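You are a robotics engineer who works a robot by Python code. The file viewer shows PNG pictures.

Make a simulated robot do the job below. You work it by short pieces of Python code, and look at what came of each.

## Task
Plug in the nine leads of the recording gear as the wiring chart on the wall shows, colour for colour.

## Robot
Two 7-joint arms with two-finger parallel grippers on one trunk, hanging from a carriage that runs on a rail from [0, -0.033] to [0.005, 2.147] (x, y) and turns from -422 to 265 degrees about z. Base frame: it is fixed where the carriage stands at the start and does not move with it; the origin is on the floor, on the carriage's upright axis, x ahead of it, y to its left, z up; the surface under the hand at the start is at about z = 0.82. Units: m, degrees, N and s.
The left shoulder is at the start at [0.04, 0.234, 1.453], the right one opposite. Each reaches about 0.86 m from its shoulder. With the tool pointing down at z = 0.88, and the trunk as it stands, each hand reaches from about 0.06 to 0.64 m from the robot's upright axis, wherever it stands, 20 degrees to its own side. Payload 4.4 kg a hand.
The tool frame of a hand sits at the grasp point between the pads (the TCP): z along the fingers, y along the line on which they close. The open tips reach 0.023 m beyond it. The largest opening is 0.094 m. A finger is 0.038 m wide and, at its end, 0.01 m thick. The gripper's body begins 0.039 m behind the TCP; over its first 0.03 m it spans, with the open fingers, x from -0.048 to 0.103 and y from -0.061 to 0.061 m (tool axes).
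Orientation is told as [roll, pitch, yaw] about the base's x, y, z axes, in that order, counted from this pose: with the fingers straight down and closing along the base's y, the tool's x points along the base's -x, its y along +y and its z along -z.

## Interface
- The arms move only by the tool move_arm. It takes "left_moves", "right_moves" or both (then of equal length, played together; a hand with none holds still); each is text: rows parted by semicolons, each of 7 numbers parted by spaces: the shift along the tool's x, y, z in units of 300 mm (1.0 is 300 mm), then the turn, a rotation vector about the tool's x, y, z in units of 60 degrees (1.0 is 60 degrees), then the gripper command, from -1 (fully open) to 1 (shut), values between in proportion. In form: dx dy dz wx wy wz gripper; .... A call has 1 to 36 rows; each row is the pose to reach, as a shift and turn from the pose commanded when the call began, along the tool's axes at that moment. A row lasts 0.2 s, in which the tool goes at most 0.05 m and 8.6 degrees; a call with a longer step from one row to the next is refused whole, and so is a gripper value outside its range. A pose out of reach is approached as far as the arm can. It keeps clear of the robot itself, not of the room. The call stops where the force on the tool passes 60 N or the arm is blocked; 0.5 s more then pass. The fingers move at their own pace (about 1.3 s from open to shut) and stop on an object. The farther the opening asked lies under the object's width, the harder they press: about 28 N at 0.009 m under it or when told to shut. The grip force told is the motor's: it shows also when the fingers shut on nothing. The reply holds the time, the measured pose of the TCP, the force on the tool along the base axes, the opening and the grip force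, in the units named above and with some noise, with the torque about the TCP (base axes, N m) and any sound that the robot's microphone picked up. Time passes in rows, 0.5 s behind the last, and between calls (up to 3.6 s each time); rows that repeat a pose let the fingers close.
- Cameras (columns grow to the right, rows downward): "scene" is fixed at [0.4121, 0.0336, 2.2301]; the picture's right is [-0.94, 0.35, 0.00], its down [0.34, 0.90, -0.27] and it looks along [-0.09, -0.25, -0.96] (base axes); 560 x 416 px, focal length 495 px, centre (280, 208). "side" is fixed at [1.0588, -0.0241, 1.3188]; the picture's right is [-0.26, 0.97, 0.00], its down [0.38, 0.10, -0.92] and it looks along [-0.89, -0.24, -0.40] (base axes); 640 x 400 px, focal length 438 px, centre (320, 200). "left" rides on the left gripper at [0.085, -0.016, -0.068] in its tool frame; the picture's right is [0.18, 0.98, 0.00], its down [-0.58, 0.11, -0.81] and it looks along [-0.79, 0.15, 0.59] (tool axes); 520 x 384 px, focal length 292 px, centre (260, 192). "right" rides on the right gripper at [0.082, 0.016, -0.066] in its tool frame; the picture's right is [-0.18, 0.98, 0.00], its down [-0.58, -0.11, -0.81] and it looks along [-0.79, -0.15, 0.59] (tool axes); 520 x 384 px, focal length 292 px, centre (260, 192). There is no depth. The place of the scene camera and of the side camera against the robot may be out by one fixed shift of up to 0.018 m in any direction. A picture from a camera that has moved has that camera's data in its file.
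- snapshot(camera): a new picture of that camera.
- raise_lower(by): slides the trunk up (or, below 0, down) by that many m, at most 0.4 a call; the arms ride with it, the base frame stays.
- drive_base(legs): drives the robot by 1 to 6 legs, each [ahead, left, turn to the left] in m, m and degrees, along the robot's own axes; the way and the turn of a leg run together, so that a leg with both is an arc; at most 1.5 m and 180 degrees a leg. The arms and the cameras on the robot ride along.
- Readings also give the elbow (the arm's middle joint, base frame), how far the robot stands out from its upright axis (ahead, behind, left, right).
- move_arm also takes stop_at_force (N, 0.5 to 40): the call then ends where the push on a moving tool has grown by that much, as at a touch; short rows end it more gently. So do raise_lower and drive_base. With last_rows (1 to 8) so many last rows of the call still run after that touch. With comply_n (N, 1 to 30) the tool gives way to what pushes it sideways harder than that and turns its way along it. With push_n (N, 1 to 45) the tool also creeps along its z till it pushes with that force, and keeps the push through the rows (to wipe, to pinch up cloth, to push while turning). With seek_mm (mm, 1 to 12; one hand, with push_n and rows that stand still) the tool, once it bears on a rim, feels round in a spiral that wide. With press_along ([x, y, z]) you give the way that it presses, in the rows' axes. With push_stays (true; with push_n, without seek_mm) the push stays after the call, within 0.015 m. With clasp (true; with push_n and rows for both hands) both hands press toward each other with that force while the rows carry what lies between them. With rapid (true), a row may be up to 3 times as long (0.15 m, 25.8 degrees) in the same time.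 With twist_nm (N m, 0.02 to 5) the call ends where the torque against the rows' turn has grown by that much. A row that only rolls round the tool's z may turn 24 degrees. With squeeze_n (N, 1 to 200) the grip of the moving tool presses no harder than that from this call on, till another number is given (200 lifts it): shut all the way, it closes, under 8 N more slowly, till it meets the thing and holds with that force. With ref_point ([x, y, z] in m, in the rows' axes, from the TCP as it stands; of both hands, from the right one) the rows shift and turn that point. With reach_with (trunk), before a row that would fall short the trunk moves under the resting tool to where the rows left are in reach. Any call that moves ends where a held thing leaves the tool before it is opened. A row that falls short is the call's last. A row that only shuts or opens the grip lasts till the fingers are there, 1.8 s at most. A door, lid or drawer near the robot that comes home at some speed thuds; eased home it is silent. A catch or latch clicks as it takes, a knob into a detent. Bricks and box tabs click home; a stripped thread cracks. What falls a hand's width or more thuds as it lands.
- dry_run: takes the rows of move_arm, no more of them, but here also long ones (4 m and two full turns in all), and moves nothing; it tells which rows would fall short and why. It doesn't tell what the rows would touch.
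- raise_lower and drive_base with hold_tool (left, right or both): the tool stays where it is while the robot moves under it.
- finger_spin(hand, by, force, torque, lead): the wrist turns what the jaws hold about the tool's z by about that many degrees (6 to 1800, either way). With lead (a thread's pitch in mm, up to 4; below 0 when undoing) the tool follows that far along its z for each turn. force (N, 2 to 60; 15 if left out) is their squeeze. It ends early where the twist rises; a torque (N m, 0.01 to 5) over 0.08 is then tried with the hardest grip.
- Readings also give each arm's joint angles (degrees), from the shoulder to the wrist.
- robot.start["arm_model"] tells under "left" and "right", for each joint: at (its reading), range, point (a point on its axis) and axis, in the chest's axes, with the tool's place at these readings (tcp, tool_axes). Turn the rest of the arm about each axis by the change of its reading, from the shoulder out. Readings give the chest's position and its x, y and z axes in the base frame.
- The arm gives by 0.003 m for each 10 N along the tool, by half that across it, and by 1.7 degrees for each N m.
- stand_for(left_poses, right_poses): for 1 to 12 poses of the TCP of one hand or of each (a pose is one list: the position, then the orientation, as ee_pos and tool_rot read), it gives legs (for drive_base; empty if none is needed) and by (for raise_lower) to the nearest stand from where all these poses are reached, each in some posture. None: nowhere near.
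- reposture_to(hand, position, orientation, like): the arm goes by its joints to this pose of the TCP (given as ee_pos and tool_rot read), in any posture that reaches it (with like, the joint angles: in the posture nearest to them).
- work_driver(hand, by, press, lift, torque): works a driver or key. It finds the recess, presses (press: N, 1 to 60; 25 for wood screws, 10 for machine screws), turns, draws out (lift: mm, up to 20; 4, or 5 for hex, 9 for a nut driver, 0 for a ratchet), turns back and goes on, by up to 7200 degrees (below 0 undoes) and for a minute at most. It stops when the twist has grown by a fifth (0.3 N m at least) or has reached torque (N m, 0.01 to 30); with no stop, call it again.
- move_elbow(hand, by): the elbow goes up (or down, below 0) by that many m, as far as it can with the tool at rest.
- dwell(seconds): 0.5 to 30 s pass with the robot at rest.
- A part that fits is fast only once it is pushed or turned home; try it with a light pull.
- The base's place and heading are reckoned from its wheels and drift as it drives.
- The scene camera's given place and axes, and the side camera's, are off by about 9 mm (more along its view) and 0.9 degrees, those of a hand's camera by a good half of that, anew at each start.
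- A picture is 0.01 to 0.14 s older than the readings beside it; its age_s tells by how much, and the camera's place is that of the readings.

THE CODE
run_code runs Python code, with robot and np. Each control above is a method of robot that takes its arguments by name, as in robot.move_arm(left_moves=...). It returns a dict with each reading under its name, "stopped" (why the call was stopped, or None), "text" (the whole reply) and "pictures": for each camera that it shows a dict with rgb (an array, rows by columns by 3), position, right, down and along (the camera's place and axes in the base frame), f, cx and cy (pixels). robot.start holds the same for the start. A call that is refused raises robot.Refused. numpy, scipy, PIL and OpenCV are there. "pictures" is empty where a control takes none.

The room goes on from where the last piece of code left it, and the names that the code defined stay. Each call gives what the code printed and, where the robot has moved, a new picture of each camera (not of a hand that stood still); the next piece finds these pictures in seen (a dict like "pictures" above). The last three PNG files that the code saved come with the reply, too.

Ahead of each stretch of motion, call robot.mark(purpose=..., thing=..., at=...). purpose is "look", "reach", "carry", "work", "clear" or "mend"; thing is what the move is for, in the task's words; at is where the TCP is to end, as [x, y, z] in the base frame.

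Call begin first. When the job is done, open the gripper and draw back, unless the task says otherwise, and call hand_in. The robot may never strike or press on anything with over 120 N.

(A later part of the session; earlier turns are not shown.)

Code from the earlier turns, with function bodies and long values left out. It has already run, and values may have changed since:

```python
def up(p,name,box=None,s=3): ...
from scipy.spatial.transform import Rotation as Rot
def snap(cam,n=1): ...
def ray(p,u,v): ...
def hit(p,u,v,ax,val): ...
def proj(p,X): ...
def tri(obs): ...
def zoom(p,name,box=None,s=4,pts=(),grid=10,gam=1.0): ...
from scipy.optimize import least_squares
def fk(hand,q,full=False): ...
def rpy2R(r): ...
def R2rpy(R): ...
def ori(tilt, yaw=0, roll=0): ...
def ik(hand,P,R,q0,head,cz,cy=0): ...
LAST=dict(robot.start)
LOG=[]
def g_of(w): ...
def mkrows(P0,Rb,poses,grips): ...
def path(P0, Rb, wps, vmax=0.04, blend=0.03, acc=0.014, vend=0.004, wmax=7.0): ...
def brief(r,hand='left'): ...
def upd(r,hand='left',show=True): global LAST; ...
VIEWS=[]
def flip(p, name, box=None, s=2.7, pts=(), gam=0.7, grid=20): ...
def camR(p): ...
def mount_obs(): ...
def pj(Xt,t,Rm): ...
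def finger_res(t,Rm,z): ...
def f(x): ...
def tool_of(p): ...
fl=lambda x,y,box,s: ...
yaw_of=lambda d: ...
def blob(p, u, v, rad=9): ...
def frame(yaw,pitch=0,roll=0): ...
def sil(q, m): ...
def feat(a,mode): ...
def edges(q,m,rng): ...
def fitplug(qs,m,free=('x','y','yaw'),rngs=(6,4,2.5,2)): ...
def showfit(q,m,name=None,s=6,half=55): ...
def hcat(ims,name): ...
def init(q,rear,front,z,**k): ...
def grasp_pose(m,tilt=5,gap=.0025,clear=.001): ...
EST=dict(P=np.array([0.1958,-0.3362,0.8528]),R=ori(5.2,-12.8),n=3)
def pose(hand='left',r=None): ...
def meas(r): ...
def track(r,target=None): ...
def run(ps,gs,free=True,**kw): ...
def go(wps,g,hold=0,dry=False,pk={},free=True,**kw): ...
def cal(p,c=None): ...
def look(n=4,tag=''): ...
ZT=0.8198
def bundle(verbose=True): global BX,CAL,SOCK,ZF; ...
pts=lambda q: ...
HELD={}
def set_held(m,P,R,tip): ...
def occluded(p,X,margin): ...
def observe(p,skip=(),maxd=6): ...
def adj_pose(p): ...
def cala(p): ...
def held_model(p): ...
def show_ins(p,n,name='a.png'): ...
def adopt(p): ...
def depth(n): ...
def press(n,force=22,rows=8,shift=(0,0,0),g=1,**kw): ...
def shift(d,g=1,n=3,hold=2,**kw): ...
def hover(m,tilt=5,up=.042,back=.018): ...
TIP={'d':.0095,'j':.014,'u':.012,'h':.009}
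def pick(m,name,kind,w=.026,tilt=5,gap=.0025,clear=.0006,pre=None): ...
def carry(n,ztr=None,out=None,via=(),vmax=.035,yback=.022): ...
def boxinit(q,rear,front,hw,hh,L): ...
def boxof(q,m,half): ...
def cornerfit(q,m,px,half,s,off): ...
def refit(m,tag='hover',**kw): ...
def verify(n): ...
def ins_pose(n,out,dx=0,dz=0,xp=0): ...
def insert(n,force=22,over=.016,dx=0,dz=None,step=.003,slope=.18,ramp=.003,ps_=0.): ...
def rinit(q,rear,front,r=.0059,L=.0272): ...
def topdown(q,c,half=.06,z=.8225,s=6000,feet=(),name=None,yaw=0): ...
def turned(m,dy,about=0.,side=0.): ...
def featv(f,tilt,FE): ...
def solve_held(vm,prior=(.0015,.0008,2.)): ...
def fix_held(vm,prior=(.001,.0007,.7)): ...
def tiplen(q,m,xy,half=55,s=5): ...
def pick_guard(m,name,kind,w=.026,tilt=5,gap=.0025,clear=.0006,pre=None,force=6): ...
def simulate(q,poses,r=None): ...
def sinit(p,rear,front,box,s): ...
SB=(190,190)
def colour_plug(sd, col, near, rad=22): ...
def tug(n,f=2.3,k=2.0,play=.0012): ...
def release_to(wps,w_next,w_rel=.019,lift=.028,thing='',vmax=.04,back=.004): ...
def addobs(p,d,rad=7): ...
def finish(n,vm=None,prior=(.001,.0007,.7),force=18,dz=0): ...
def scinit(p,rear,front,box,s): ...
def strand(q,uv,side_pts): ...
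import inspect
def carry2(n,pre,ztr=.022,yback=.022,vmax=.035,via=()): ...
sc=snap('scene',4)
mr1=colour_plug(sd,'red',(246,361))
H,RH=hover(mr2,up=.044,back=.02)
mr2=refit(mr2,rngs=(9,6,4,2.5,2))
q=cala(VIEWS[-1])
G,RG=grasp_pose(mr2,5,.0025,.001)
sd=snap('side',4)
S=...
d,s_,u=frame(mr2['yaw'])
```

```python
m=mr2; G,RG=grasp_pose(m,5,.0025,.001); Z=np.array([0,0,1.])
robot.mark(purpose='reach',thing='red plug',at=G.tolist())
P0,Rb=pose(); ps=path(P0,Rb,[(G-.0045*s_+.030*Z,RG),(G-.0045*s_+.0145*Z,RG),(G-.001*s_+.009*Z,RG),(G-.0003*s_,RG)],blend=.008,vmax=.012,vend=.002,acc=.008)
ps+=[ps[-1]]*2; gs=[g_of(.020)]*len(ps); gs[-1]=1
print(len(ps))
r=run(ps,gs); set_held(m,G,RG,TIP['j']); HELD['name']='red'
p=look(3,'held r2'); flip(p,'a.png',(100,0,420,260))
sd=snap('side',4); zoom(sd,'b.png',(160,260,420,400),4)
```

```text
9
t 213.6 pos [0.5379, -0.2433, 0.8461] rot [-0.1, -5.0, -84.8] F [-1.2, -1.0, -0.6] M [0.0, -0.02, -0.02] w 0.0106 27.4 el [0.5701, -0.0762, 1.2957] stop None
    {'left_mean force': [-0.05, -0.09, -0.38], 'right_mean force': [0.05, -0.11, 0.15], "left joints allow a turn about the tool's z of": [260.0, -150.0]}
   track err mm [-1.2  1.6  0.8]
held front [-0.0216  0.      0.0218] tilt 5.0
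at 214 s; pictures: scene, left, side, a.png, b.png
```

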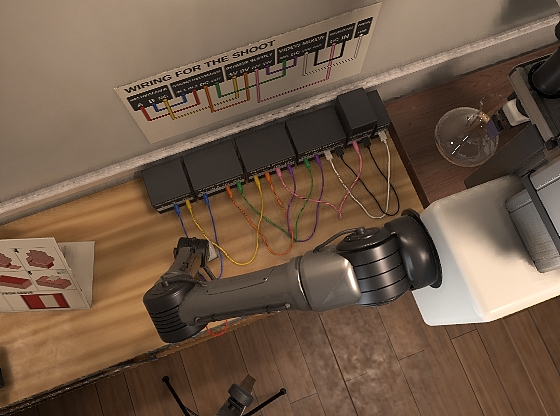

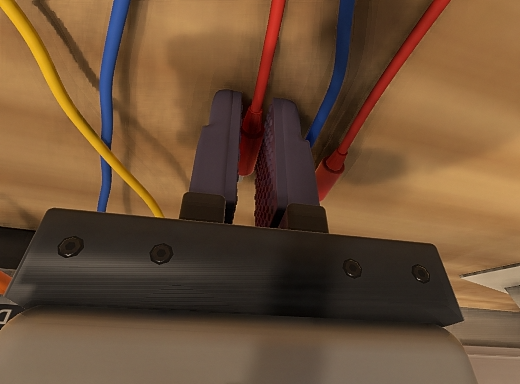

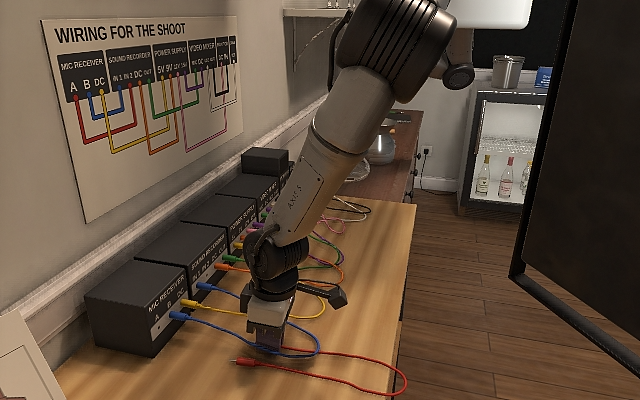

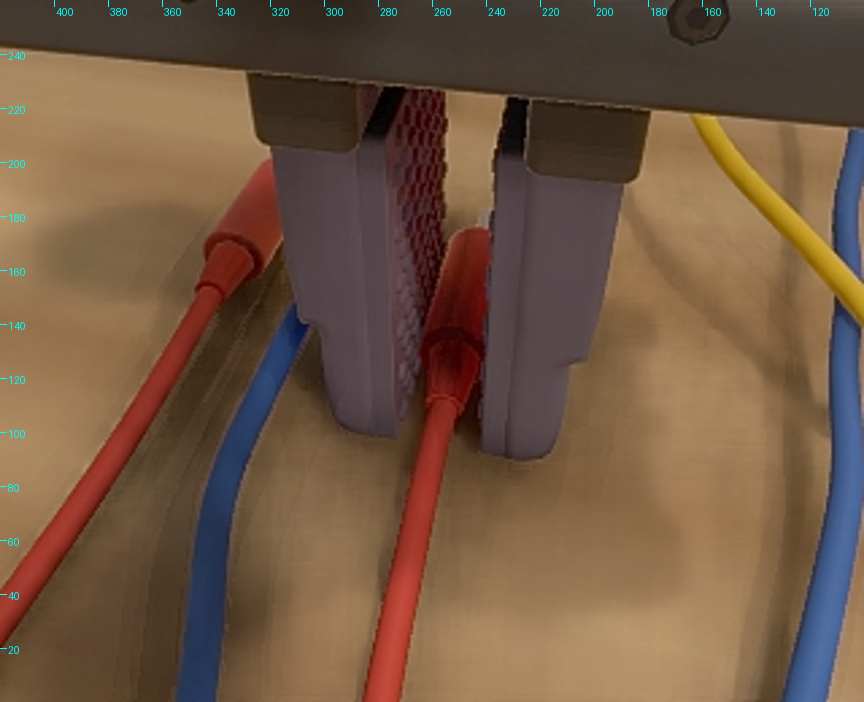

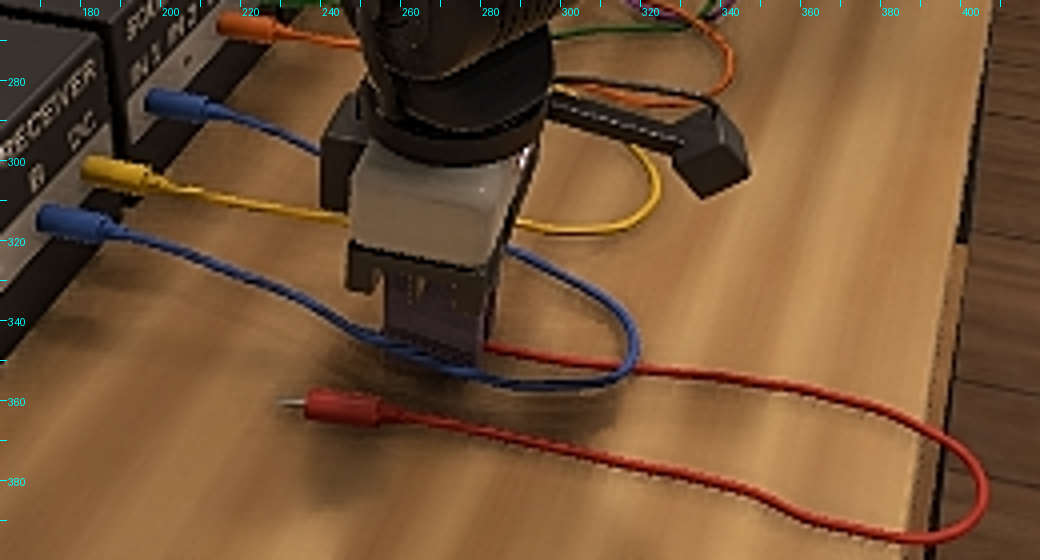

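```python
ppre=carry('IN2',ztr=.02,yback=.022)
sd=snap('side',4); zoom(sd,'b.png',(160,230,420,400),4)
```

```text
t 215.9 pos [0.4353, -0.3638, 0.8854] rot [-0.1, -5.0, -89.7] F [-0.4, 0.3, -0.2] M [0.0, 0.02, 0.01] w 0.0106 28.0 el [0.5396, -0.1358, 1.2735] stop None
    {"left joints allow a turn about the tool's z of": [230.0, -280.0]}
   track err mm [-0.7  2.3  0.7]
[('A', [-3.1, -0.5], np.float64(1.08))]
CAL [ 0.001   0.0033 -0.0061] [ 0.0406 -0.2103 -0.2225] sp,y,sl,z,zs [ 0.034  -0.4091 -0.0018  0.8646 -0.0005] sd [0.     0.0005 0.0009 0.0007 0.0006] ux [ 0.591   0.47    0.3152  0.1601  0.005  -0.0821] cost 59.363618367025666 579
adj [0.7 0.5 0.4]
tip-socket mm [0.7 7.3 1.1]
at 217 s; pictures: scene, left, side, a.png, b.png
```

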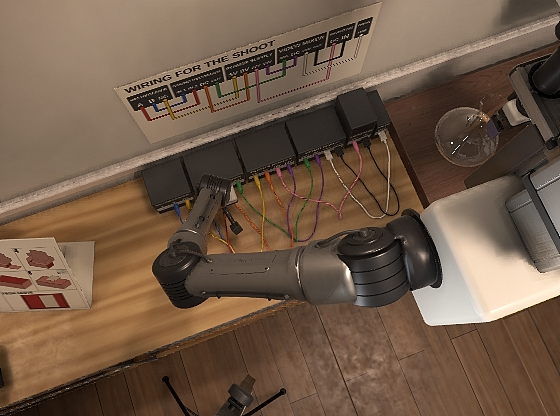

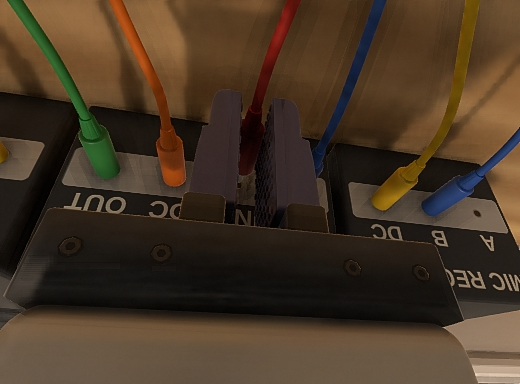

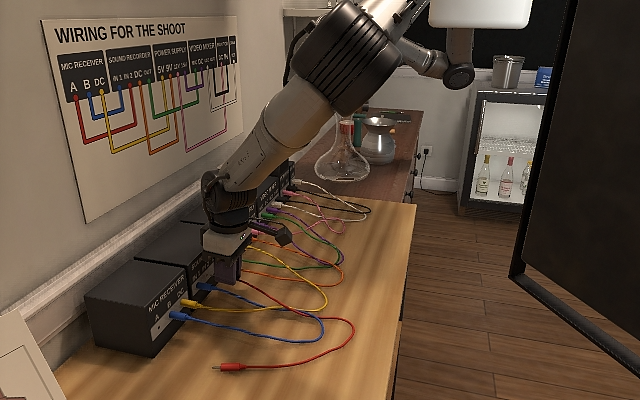

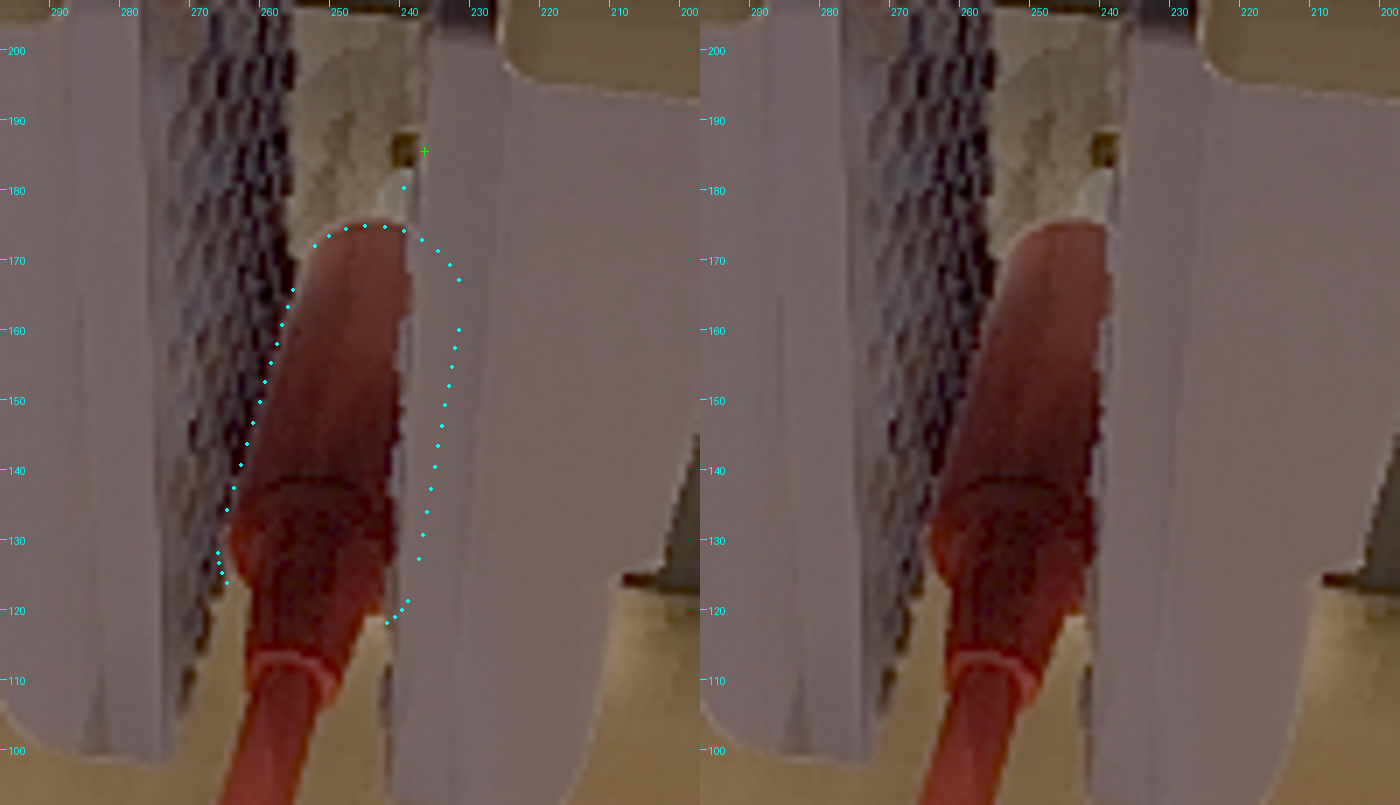

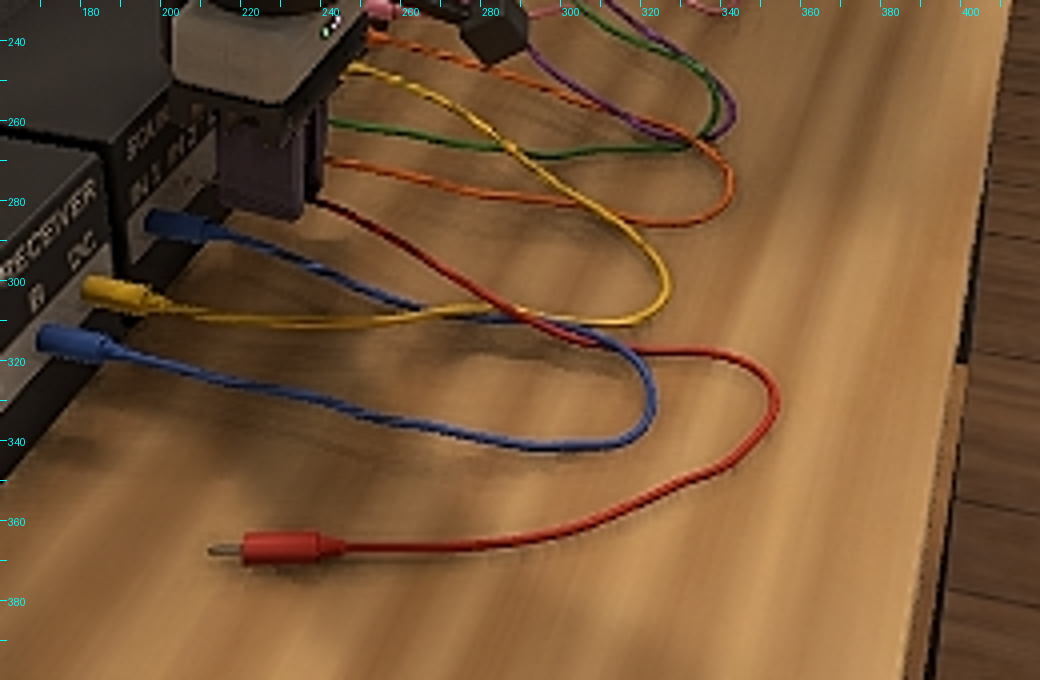

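```python
EST['P']=EST['P']+[-.0003,0,0]
ok=finish('IN2',[175.5,138.7,113.3])
sd=snap('side',4); zoom(sd,'b.png',(160,230,420,400),4)
mr1=colour_plug(sd,'red',(230,367)); print(mr1)
```

```text
fwd,up,nose-down [0.0011 0.0002 0.5622] [ 0.2  0.3 -0.5  1.1  0.4  0.8] sd [0.0006 0.0005 0.3983]
t 219.3 pos [0.4362, -0.384, 0.8838] rot [0.0, -4.9, -90.0] F [-0.3, 7.3, 2.2] M [0.12, 0.04, 0.03] w 0.0106 28.1 el [0.5274, -0.1493, 1.2645] stop stopped in row 12 (left hand): the force on the tool changed by as much as was asked; the commanded pose now lies on the row's line, as far along as the tool got
    {"left joints allow a turn about the tool's z of": [220.0, -150.0], 'heard': 'snap', 'stopped in row 12 (left hand)': "the force on the tool changed by as much as was asked; the commanded pose now lies on the row's line, as far along as the tool got"}
   shoulder-socket mm [ 0.1  1.  -0.3]
t 220.4 pos [0.4363, -0.3837, 0.8835] rot [-0.1, -5.5, -90.1] F [1.1, -3.0, -0.3] M [-0.04, -0.01, 0.01] w 0.0106 28.2 el [0.53, -0.1471, 1.2659] stop None
    {'left_mean force': [0.72, -2.88, 0.4], 'right_mean force': [-0.06, -0.14, 0.23], "left joints allow a turn about the tool's z of": [230.0, -150.0]}
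   shoulder-socket mm [ 0.4  0.8 -0.3]
tip-socket mm [  0.1 -13.6  -0.1]
   seated gap mm 0.4
OK
{'C': array([ 0.6105, -0.2945,  0.8255]), 'yaw': np.float64(25.368170736652225), 'r': 0.0059, 'L': 0.0272}
at 220 s; pictures: scene, left, side, a.png, b.png
```

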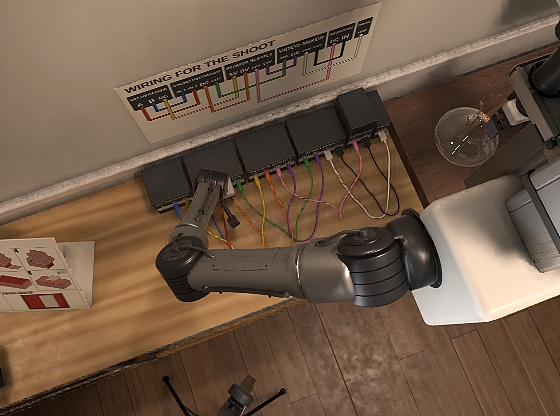

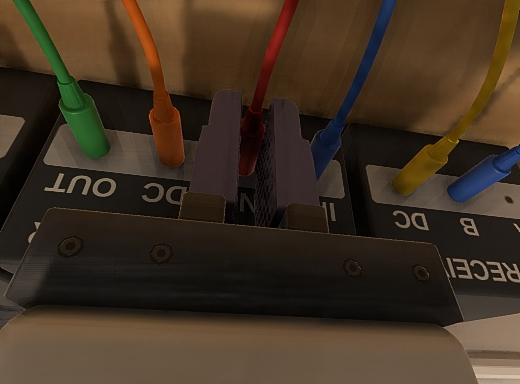

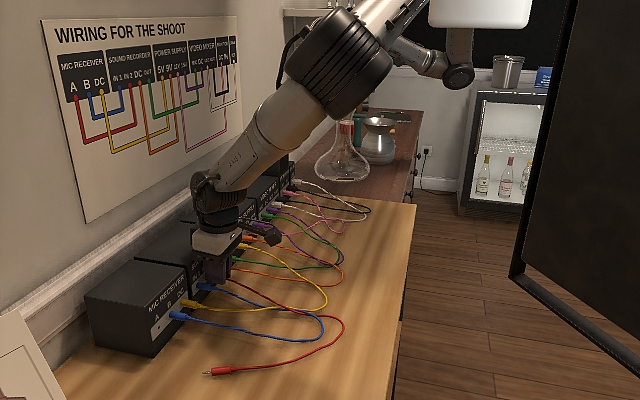

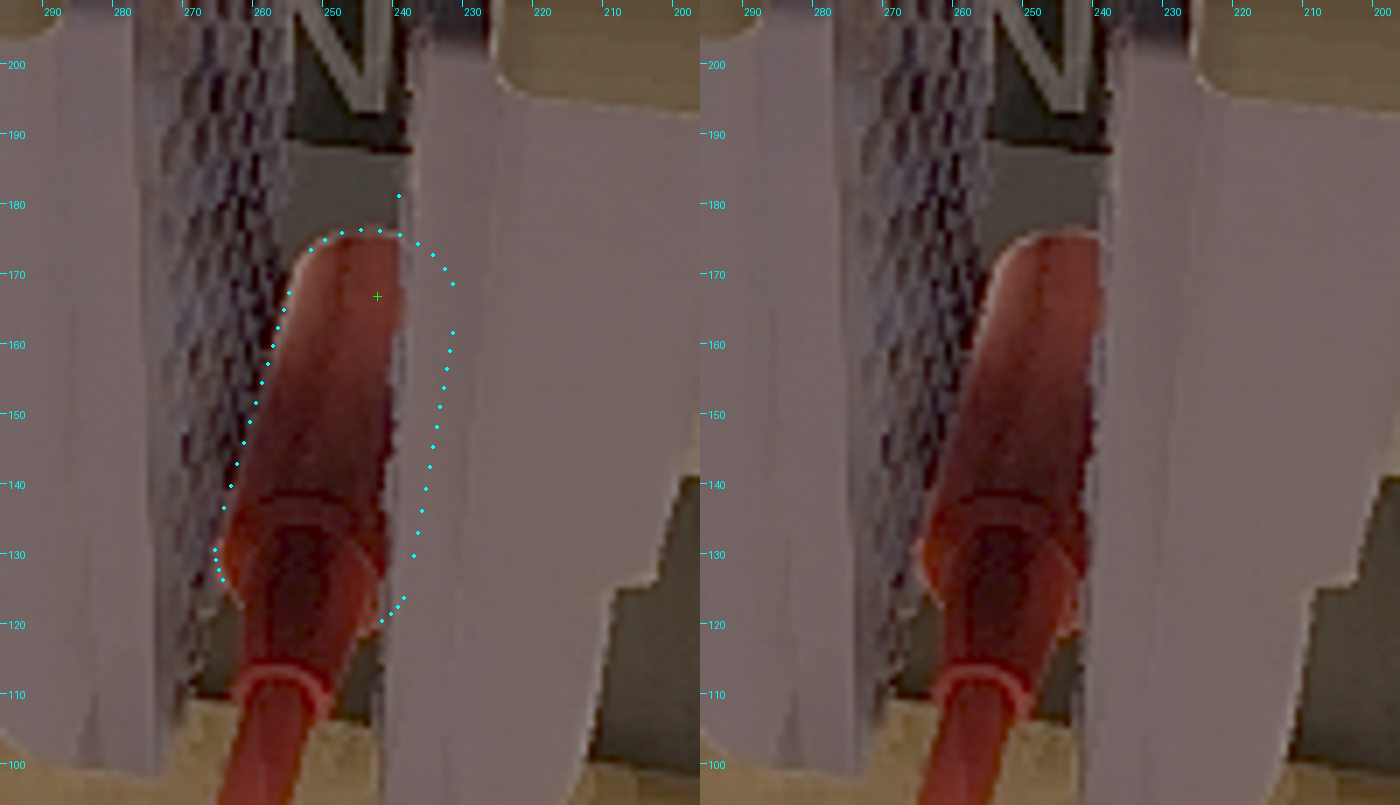

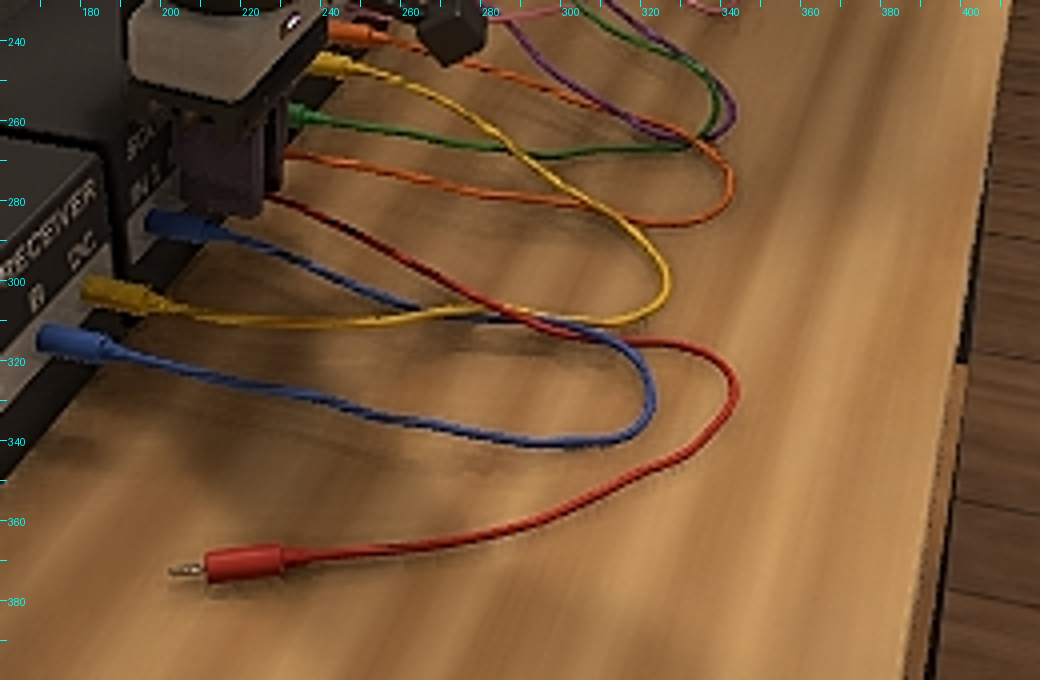

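```python
H,RH=hover(mr1,up=.044,back=.02)
tx=go([(pose()[0]+[0,.008,.03],pose()[1]),(H+[-.04,0,.012],RH),(H,RH),grasp_pose(mr1)],0,dry=True); print(tx[:300])
if 'every row is in reach' in tx:
    r=release_to([(H+[0,0,.002],RH)],.024,thing='red plug',back=.008,lift=.032)
    mr1=refit(mr1,rngs=(9,6,4,2.5,2))
    q=cala(VIEWS[-1]); G,RG=grasp_pose(mr1,5,.0025,.001)
    topdown(q,G,feet=[(G,RG,.024)],name='c.png',yaw=mr1['yaw'])
```

```text
every row is in reach
t 221.2 pos [0.4357, -0.3834, 0.8838] rot [-0.1, -5.5, -90.1] F [-0.2, -0.1, -1.2] M [0.04, 0.01, -0.02] w 0.0184 0.1 el [0.5304, -0.1438, 1.271] stop None
    {'left_mean force': [0.22, -1.3, -0.29], 'right_mean force': [-0.18, -0.2, 0.41], "left joints allow a turn about the tool's z of": [230.0, -150.0]}
t 223.6 pos [0.5971, -0.2674, 0.8906] rot [-0.3, -5.0, -64.7] F [-0.4, 0.1, 0.2] M [0.01, -0.01, 0.01] w 0.0238 0.1 el [0.5795, -0.0713, 1.3202] stop None
    {"left joints allow a turn about the tool's z of": [210.0, -140.0]}
   track err mm [-0.2  0.2 -0.4]
[]
plug [ 0.6112 -0.2961  0.8255] 24.8 moved [ 0.7 -1.5  0. ] err 0.32
at 224 s; pictures: scene, left, side, a.png, b.png, c.png
```

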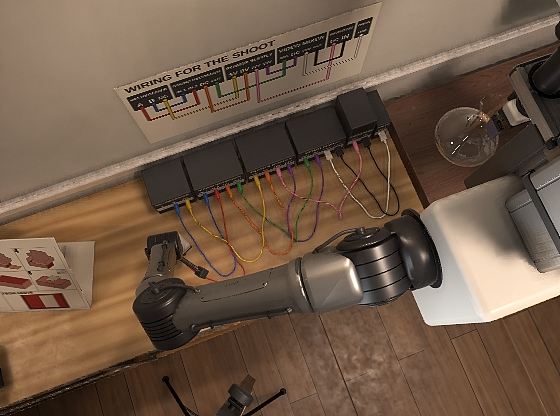

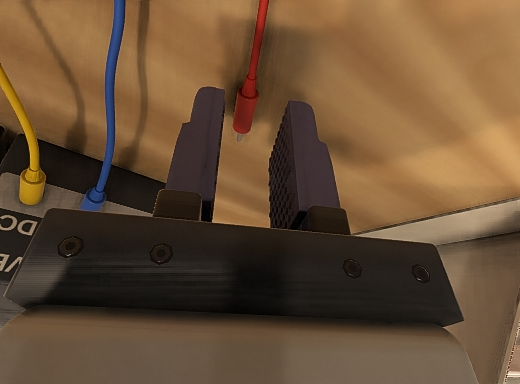

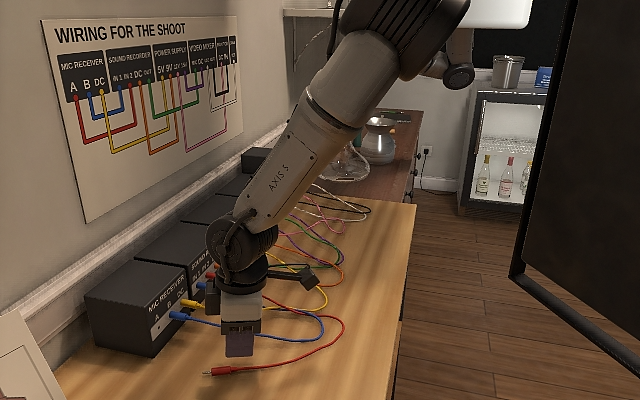

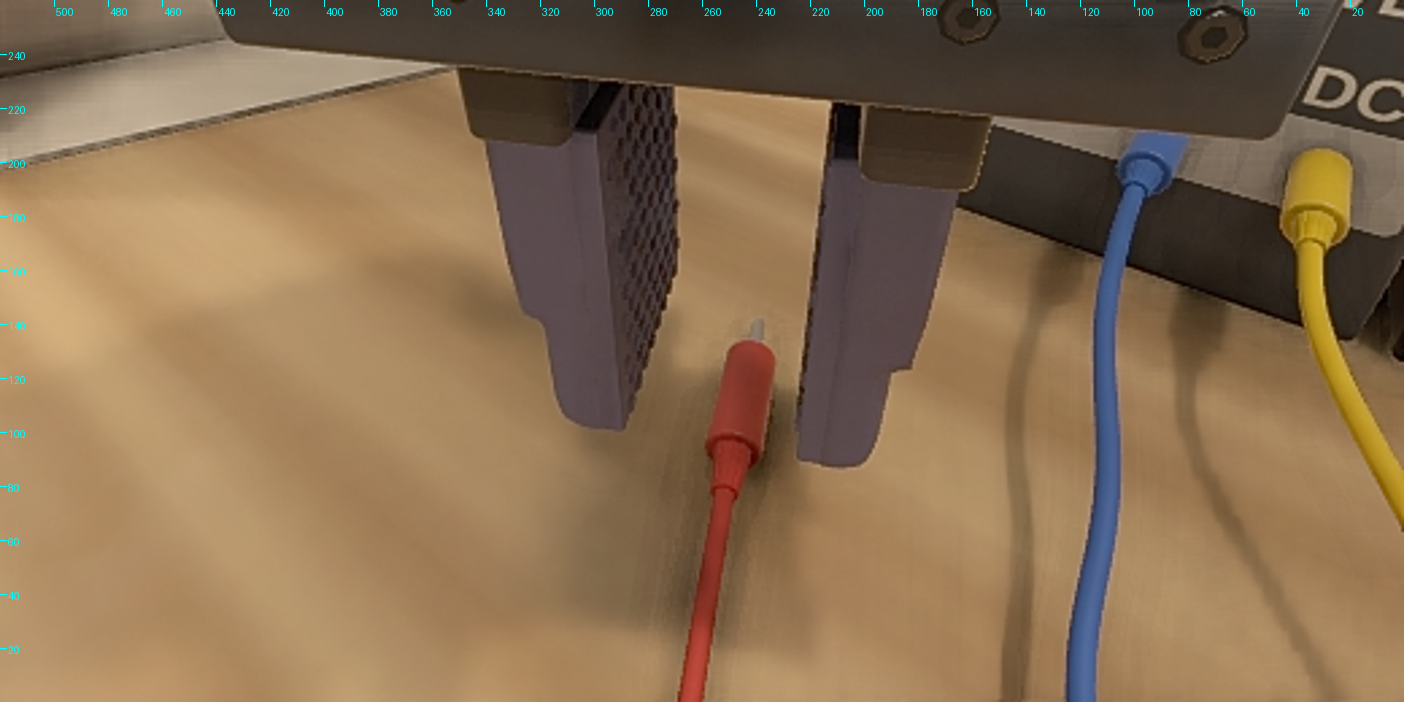

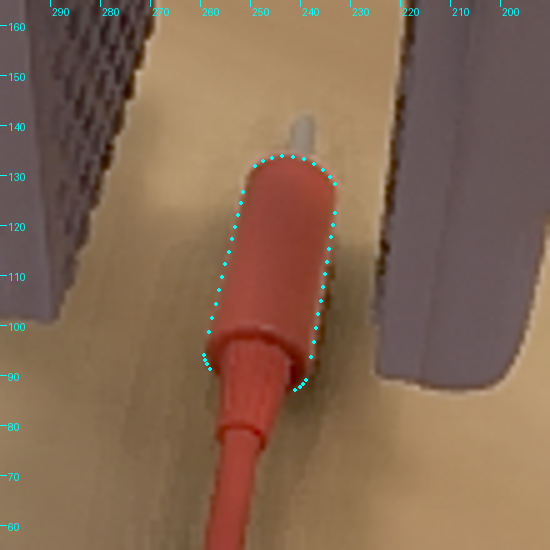

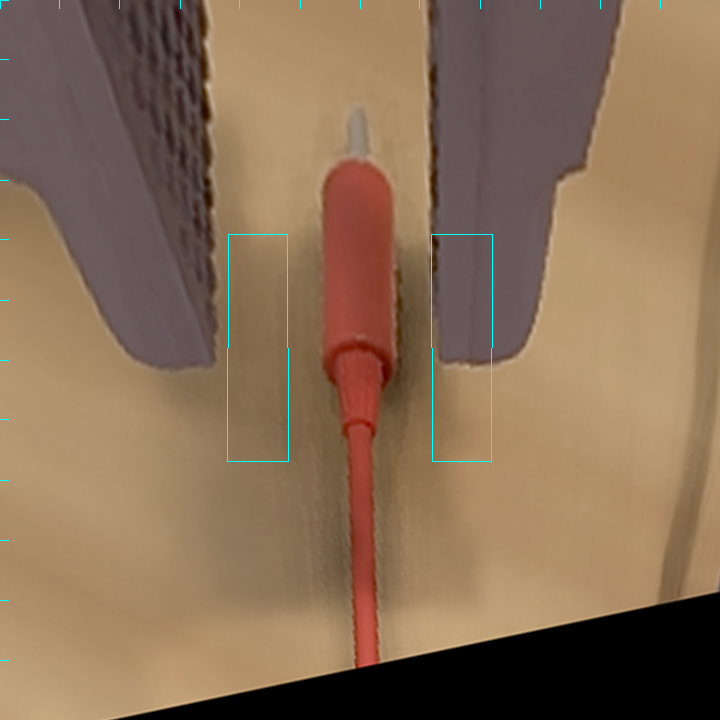

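```python
r=pick(mr1,'red','j',w=.024,clear=.001)
if .009<r['left_grip_width']<.0125:
    ppre=carry('A')
    sd=snap('side',4); zoom(sd,'b.png',(120,230,380,400),4)
```

```text
t 225.7 pos [0.6077, -0.287, 0.8458] rot [0.1, -5.3, -65.4] F [0.3, -0.9, -0.2] M [-0.03, -0.03, 0.01] w 0.0105 27.8 el [0.5549, -0.0933, 1.2751] stop None
    {'left_mean force': [0.17, 0.23, 0.02], 'right_mean force': [-0.35, 0.18, -0.24], "left joints allow a turn about the tool's z of": [190.0, -150.0]}
   track err mm [ 0.5  0.2 -0.1]
held front [-0.0216  0.      0.0218] tilt 5.0
t 227.8 pos [0.5907, -0.3662, 0.8827] rot [0.2, -5.0, -90.3] F [-0.2, -0.2, 0.2] M [0.0, -0.01, 0.0] w 0.0105 27.9 el [0.546, -0.1271, 1.2787] stop None
    {"left joints allow a turn about the tool's z of": [160.0, -170.0]}
   track err mm [-0.2  0.2 -1.8]
[]
CAL [ 0.0009  0.0033 -0.0061] [ 0.0408 -0.2064 -0.224 ] sp,y,sl,z,zs [ 0.034  -0.4091 -0.0017  0.8646 -0.0005] sd [0.     0.0005 0.0009 0.0007 0.0006] ux [ 0.591   0.4701  0.3152  0.1601  0.005  -0.0821] cost 60.04710288447456 587
adj [0. 0. 0.]
tip-socket mm [-0.1  6.1 -0.2]
at 228 s; pictures: scene, left, side, a.png, b.png
```

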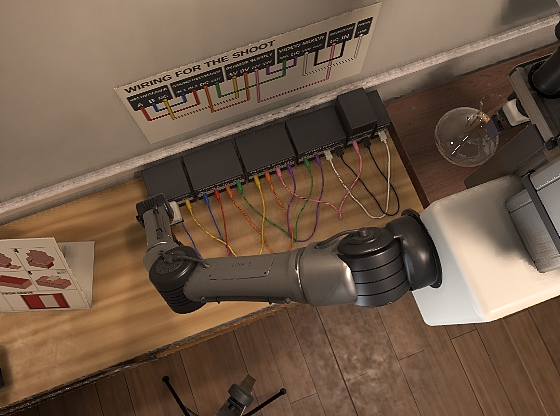

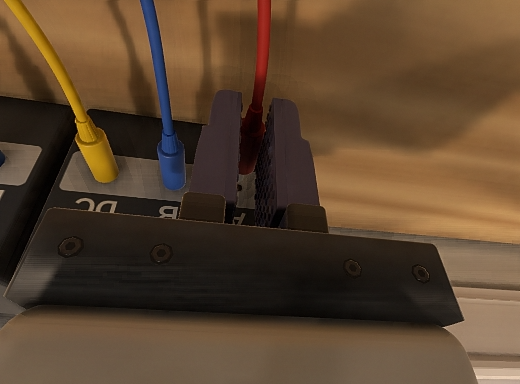

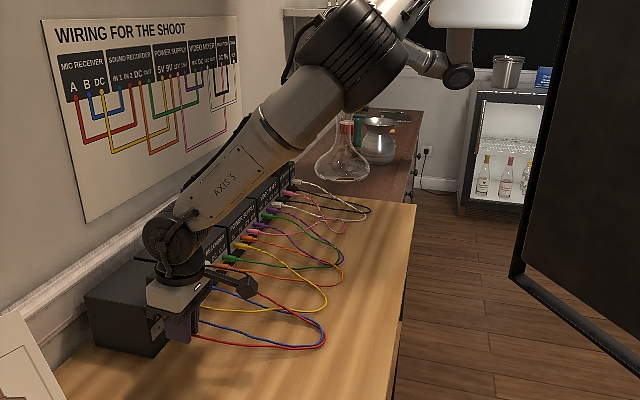

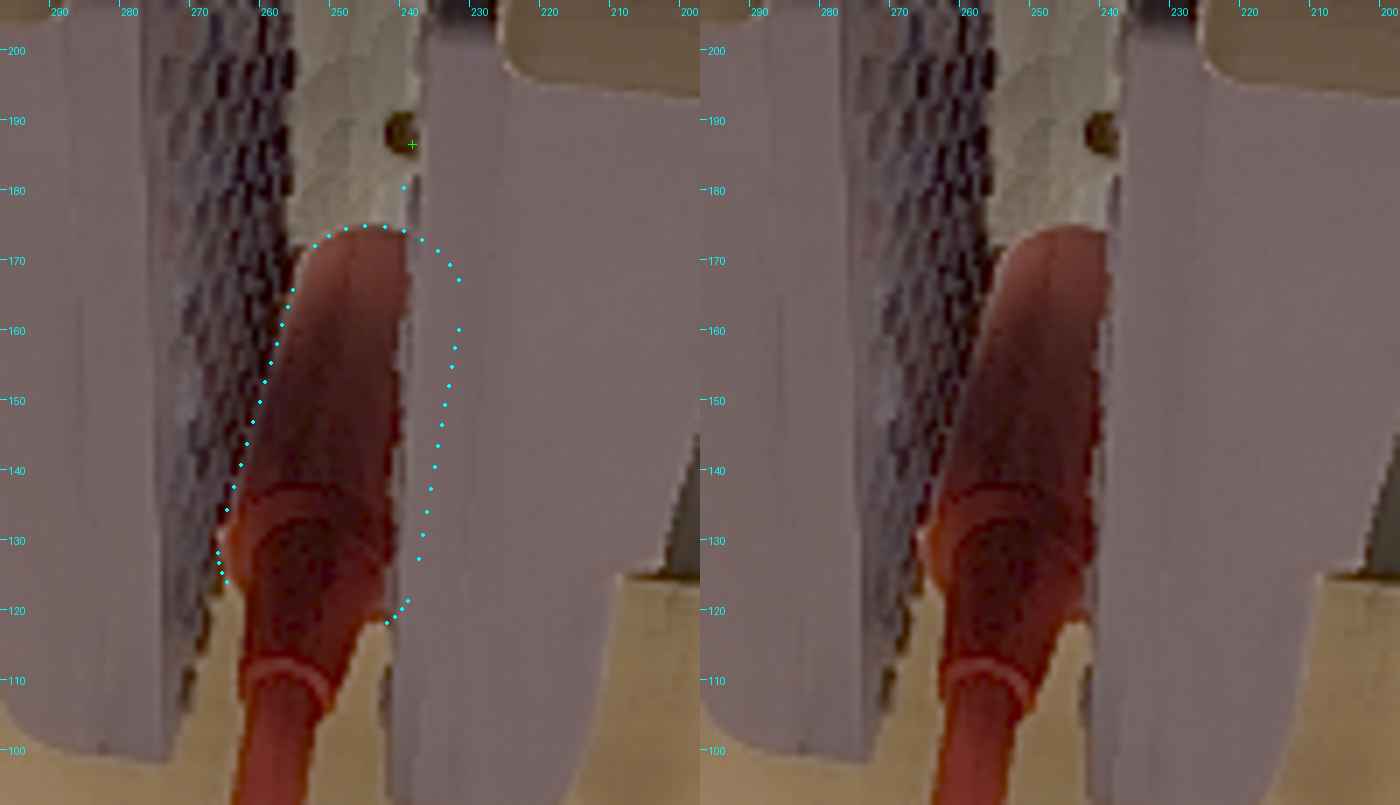

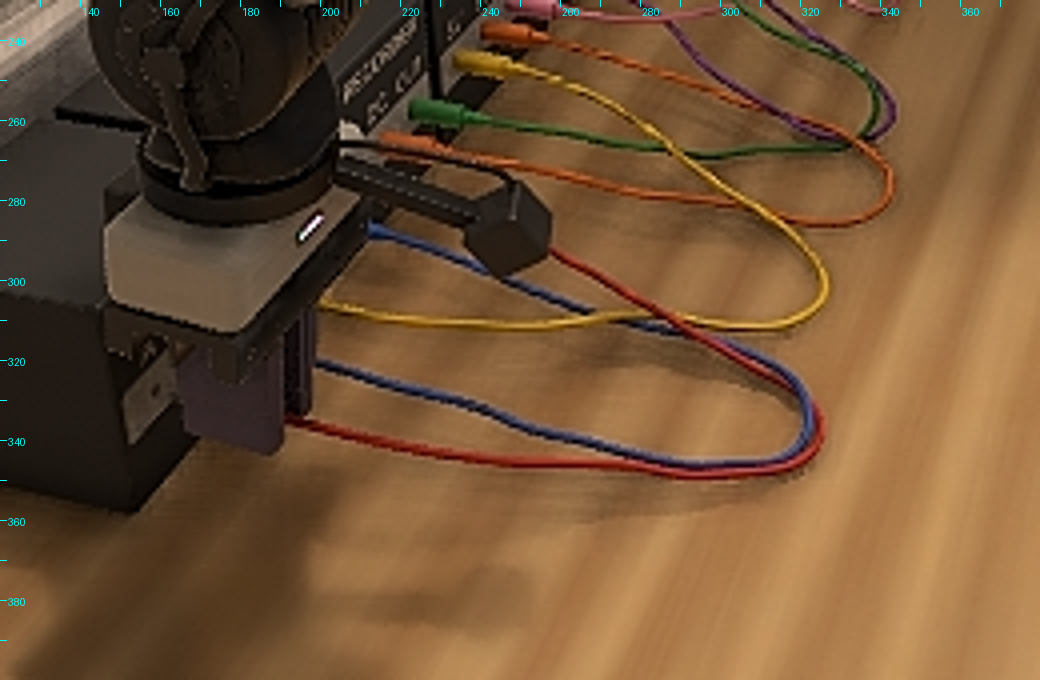

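```python
EST['P']=EST['P']+[-.0001,0,-.0005]
ok=finish('A',[174.7,137.7,112.3])
```

```text
fwd,up,nose-down [0.0008 0.     0.6033] [ 0.2  0.5 -0.6  0.8  0.   0.9] sd [0.0006 0.0005 0.3989]
t 230.9 pos [0.5918, -0.3867, 0.8849] rot [-0.2, -4.5, -90.5] F [-2.4, 7.1, 0.4] M [0.03, 0.02, 0.0] w 0.0105 28.0 el [0.5359, -0.1433, 1.2692] stop stopped in row 13 (left hand): the force on the tool changed by as much as was asked; the commanded pose now lies on the row's line, as far along as the tool got
    {"left joints allow a turn about the tool's z of": [160.0, -180.0], 'heard': 'snap', 'stopped in row 13 (left hand)': "the force on the tool changed by as much as was asked; the commanded pose now lies on the row's line, as far along as the tool got"}
   shoulder-socket mm [ 0.7 -0.8  0.1]
t 231.9 pos [0.5912, -0.3865, 0.8837] rot [-0.1, -5.4, -90.0] F [0.1, -2.6, -4.0] M [0.07, -0.05, -0.01] w 0.0105 28.5 el [0.5355, -0.1406, 1.2701] stop None
    {'left_mean force': [0.47, -2.68, -4.55], 'right_mean force': [0.03, -0.11, -0.4], "left joints allow a turn about the tool's z of": [160.0, -180.0]}
   shoulder-socket mm [ 0.3 -1.  -0.6]
tip-socket mm [  0.3 -15.   -0.7]
   seated gap mm -1.0
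OK
at 232 s; pictures: scene, left, side, a.png
```

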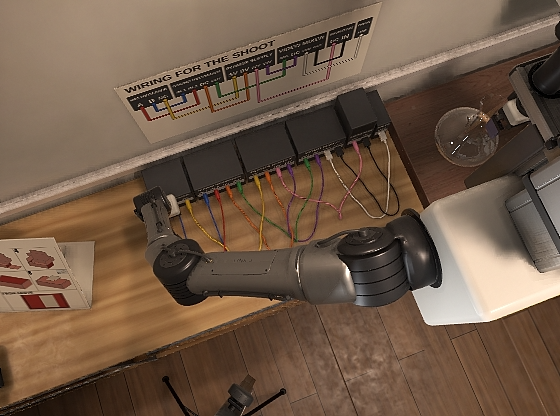

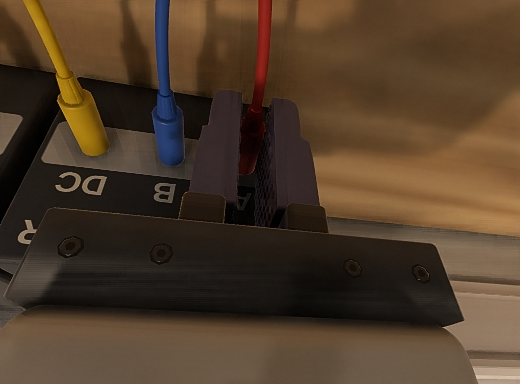

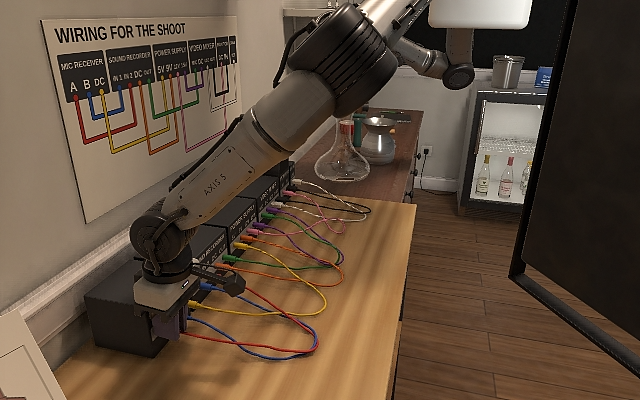

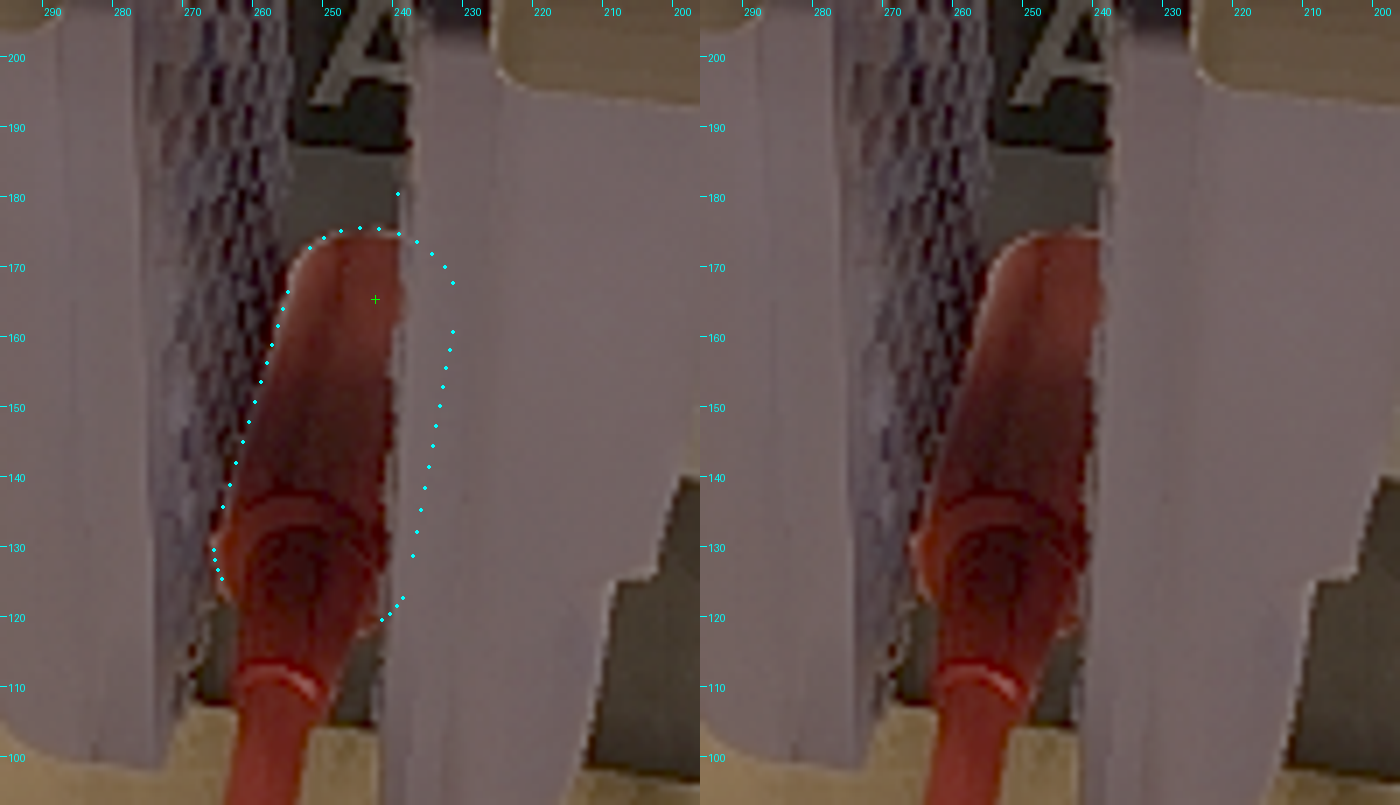

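```python
Rc=np.array(LAST['chest axes']).T; c=np.array(LAST['chest position']); q0=np.array(LAST['left_joint angles'])
def near_ik(P,R,q0,steps=12,Ps=None):
    q=q0.copy(); p,r=fk('left',q); Pa=Rc@p+c
    for k in range(1,steps+1):
        Pk=Pa+(P-Pa)*k/steps; qq=q.copy()
        f=lambda x:np.r_[(fk('left',x)[0]-Rc.T@(Pk-c))*1000,Rot.from_matrix(fk('left',x)[1]@(Rc.T@R).T).as_rotvec()*300,(x-qq)*.02]
        q=least_squares(f,q).x
    return q,Rc@fk('left',q,True)[2][3]+c
print(Rc@fk('left',q0,True)[2][3]+c)
for P in [(.59,-.30,1.0),(.56,-.32,1.0),(.52,-.32,1.02),(.45,-.32,1.02),(.59,-.33,1.03)]:
    q,e=near_ik(np.array(P),pose()[1],q0); print(P,np.round(e,3),np.round(q))
print([l for l in LOG[-3:]] if False else '')
sc=snap('scene',4); zoom(sc,'a.png',(100,260,400,416),4)
```

```text
[ 0.5356 -0.1396  1.2694]
(0.59, -0.3, 1.0) [ 0.603 -0.057  1.395] [ 27.  84. -73.  91.  79. -40.  12.]
(0.56, -0.32, 1.0) [ 0.599 -0.067  1.383] [ 30.  81. -73.  93.  74. -43.  18.]
(0.52, -0.32, 1.02) [ 0.601 -0.066  1.389] [ 31.  82. -73. 102.  69. -47.  27.]
(0.45, -0.32, 1.02) [ 0.594 -0.079  1.369] [ 32.  78. -72. 110.  59. -53.  41.]
(0.59, -0.33, 1.03) [ 0.603 -0.062  1.398] [ 32.  83. -71.  91.  81. -46.  11.]
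at 232 s; pictures: a.png
```

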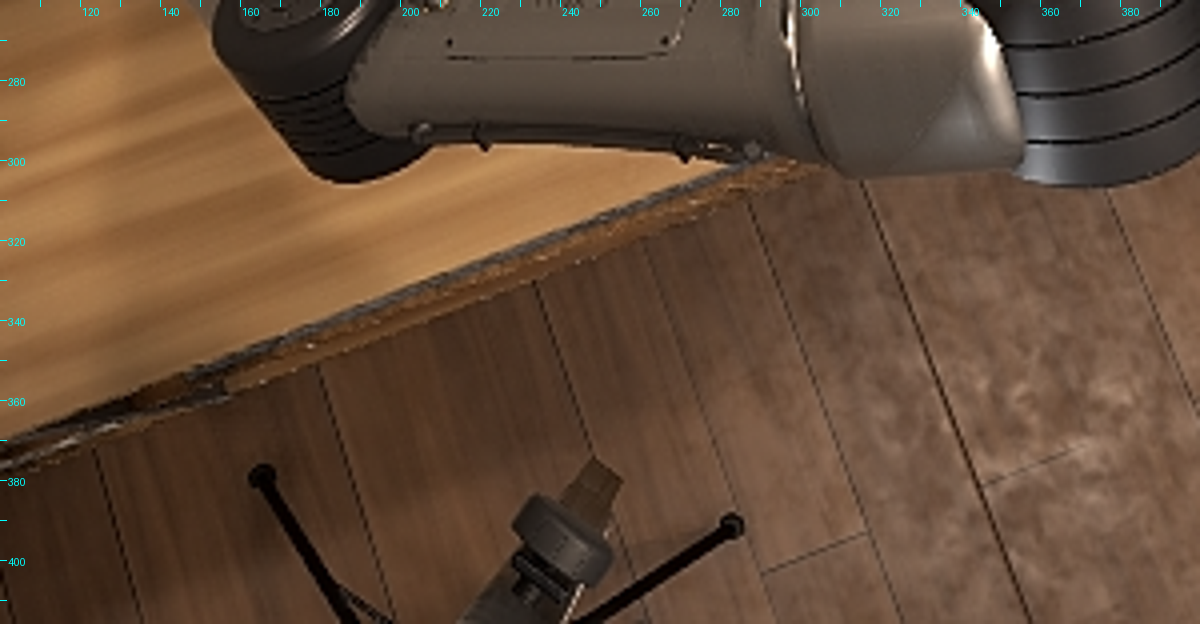

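```python
P0,Rb=pose(); E=np.array([.52,-.305,1.015])
wps=[(P0+[0,.008,.032],Rb),(E,Rb)]
print(go(wps,0,dry=True)[:120])
robot.mark(purpose='clear',thing='let go of the red plug and draw back',at=E.tolist())
run([(P0,Rb)],[g_of(.019)],free=False)
r=go(wps,lambda i,n:g_of(.019) if i<3 else -1,hold=1,pk=dict(blend=.014,vmax=.035))
p=snap('left',4); flip(p,'a.png',(0,0,520,300))
sd=snap('side',6); zoom(sd,'b.png',(130,150,400,380),5)
sc=snap('scene',6); zoom(sc,'c.png',(110,0,420,270),4.5)
```

```text
every row is in reach
t 233.1 pos [0.5908, -0.386, 0.8844] rot [-0.1, -5.5, -90.0] F [-0.2, 0.5, -0.2] M [0.03, 0.03, -0.04] w 0.0186 0.1 el [0.5366, -0.138, 1.2732] stop None
    {'left_mean force': [0.09, -0.07, -0.18], 'right_mean force': [0.25, 0.19, 0.08], "left joints allow a turn about the tool's z of": [160.0, -180.0]}
t 235.0 pos [0.5175, -0.3035, 1.0166] rot [0.1, -5.4, -90.0] F [0.1, -0.8, -0.2] M [0.02, 0.01, 0.0] w 0.0937 0.1 el [0.6011, -0.0582, 1.3962] stop None
    {"left joints allow a turn about the tool's z of": [200.0, -140.0]}
   track err mm [-2.   1.5  1.2]
at 235 s; pictures: scene, left, side, a.png, b.png, c.png
```

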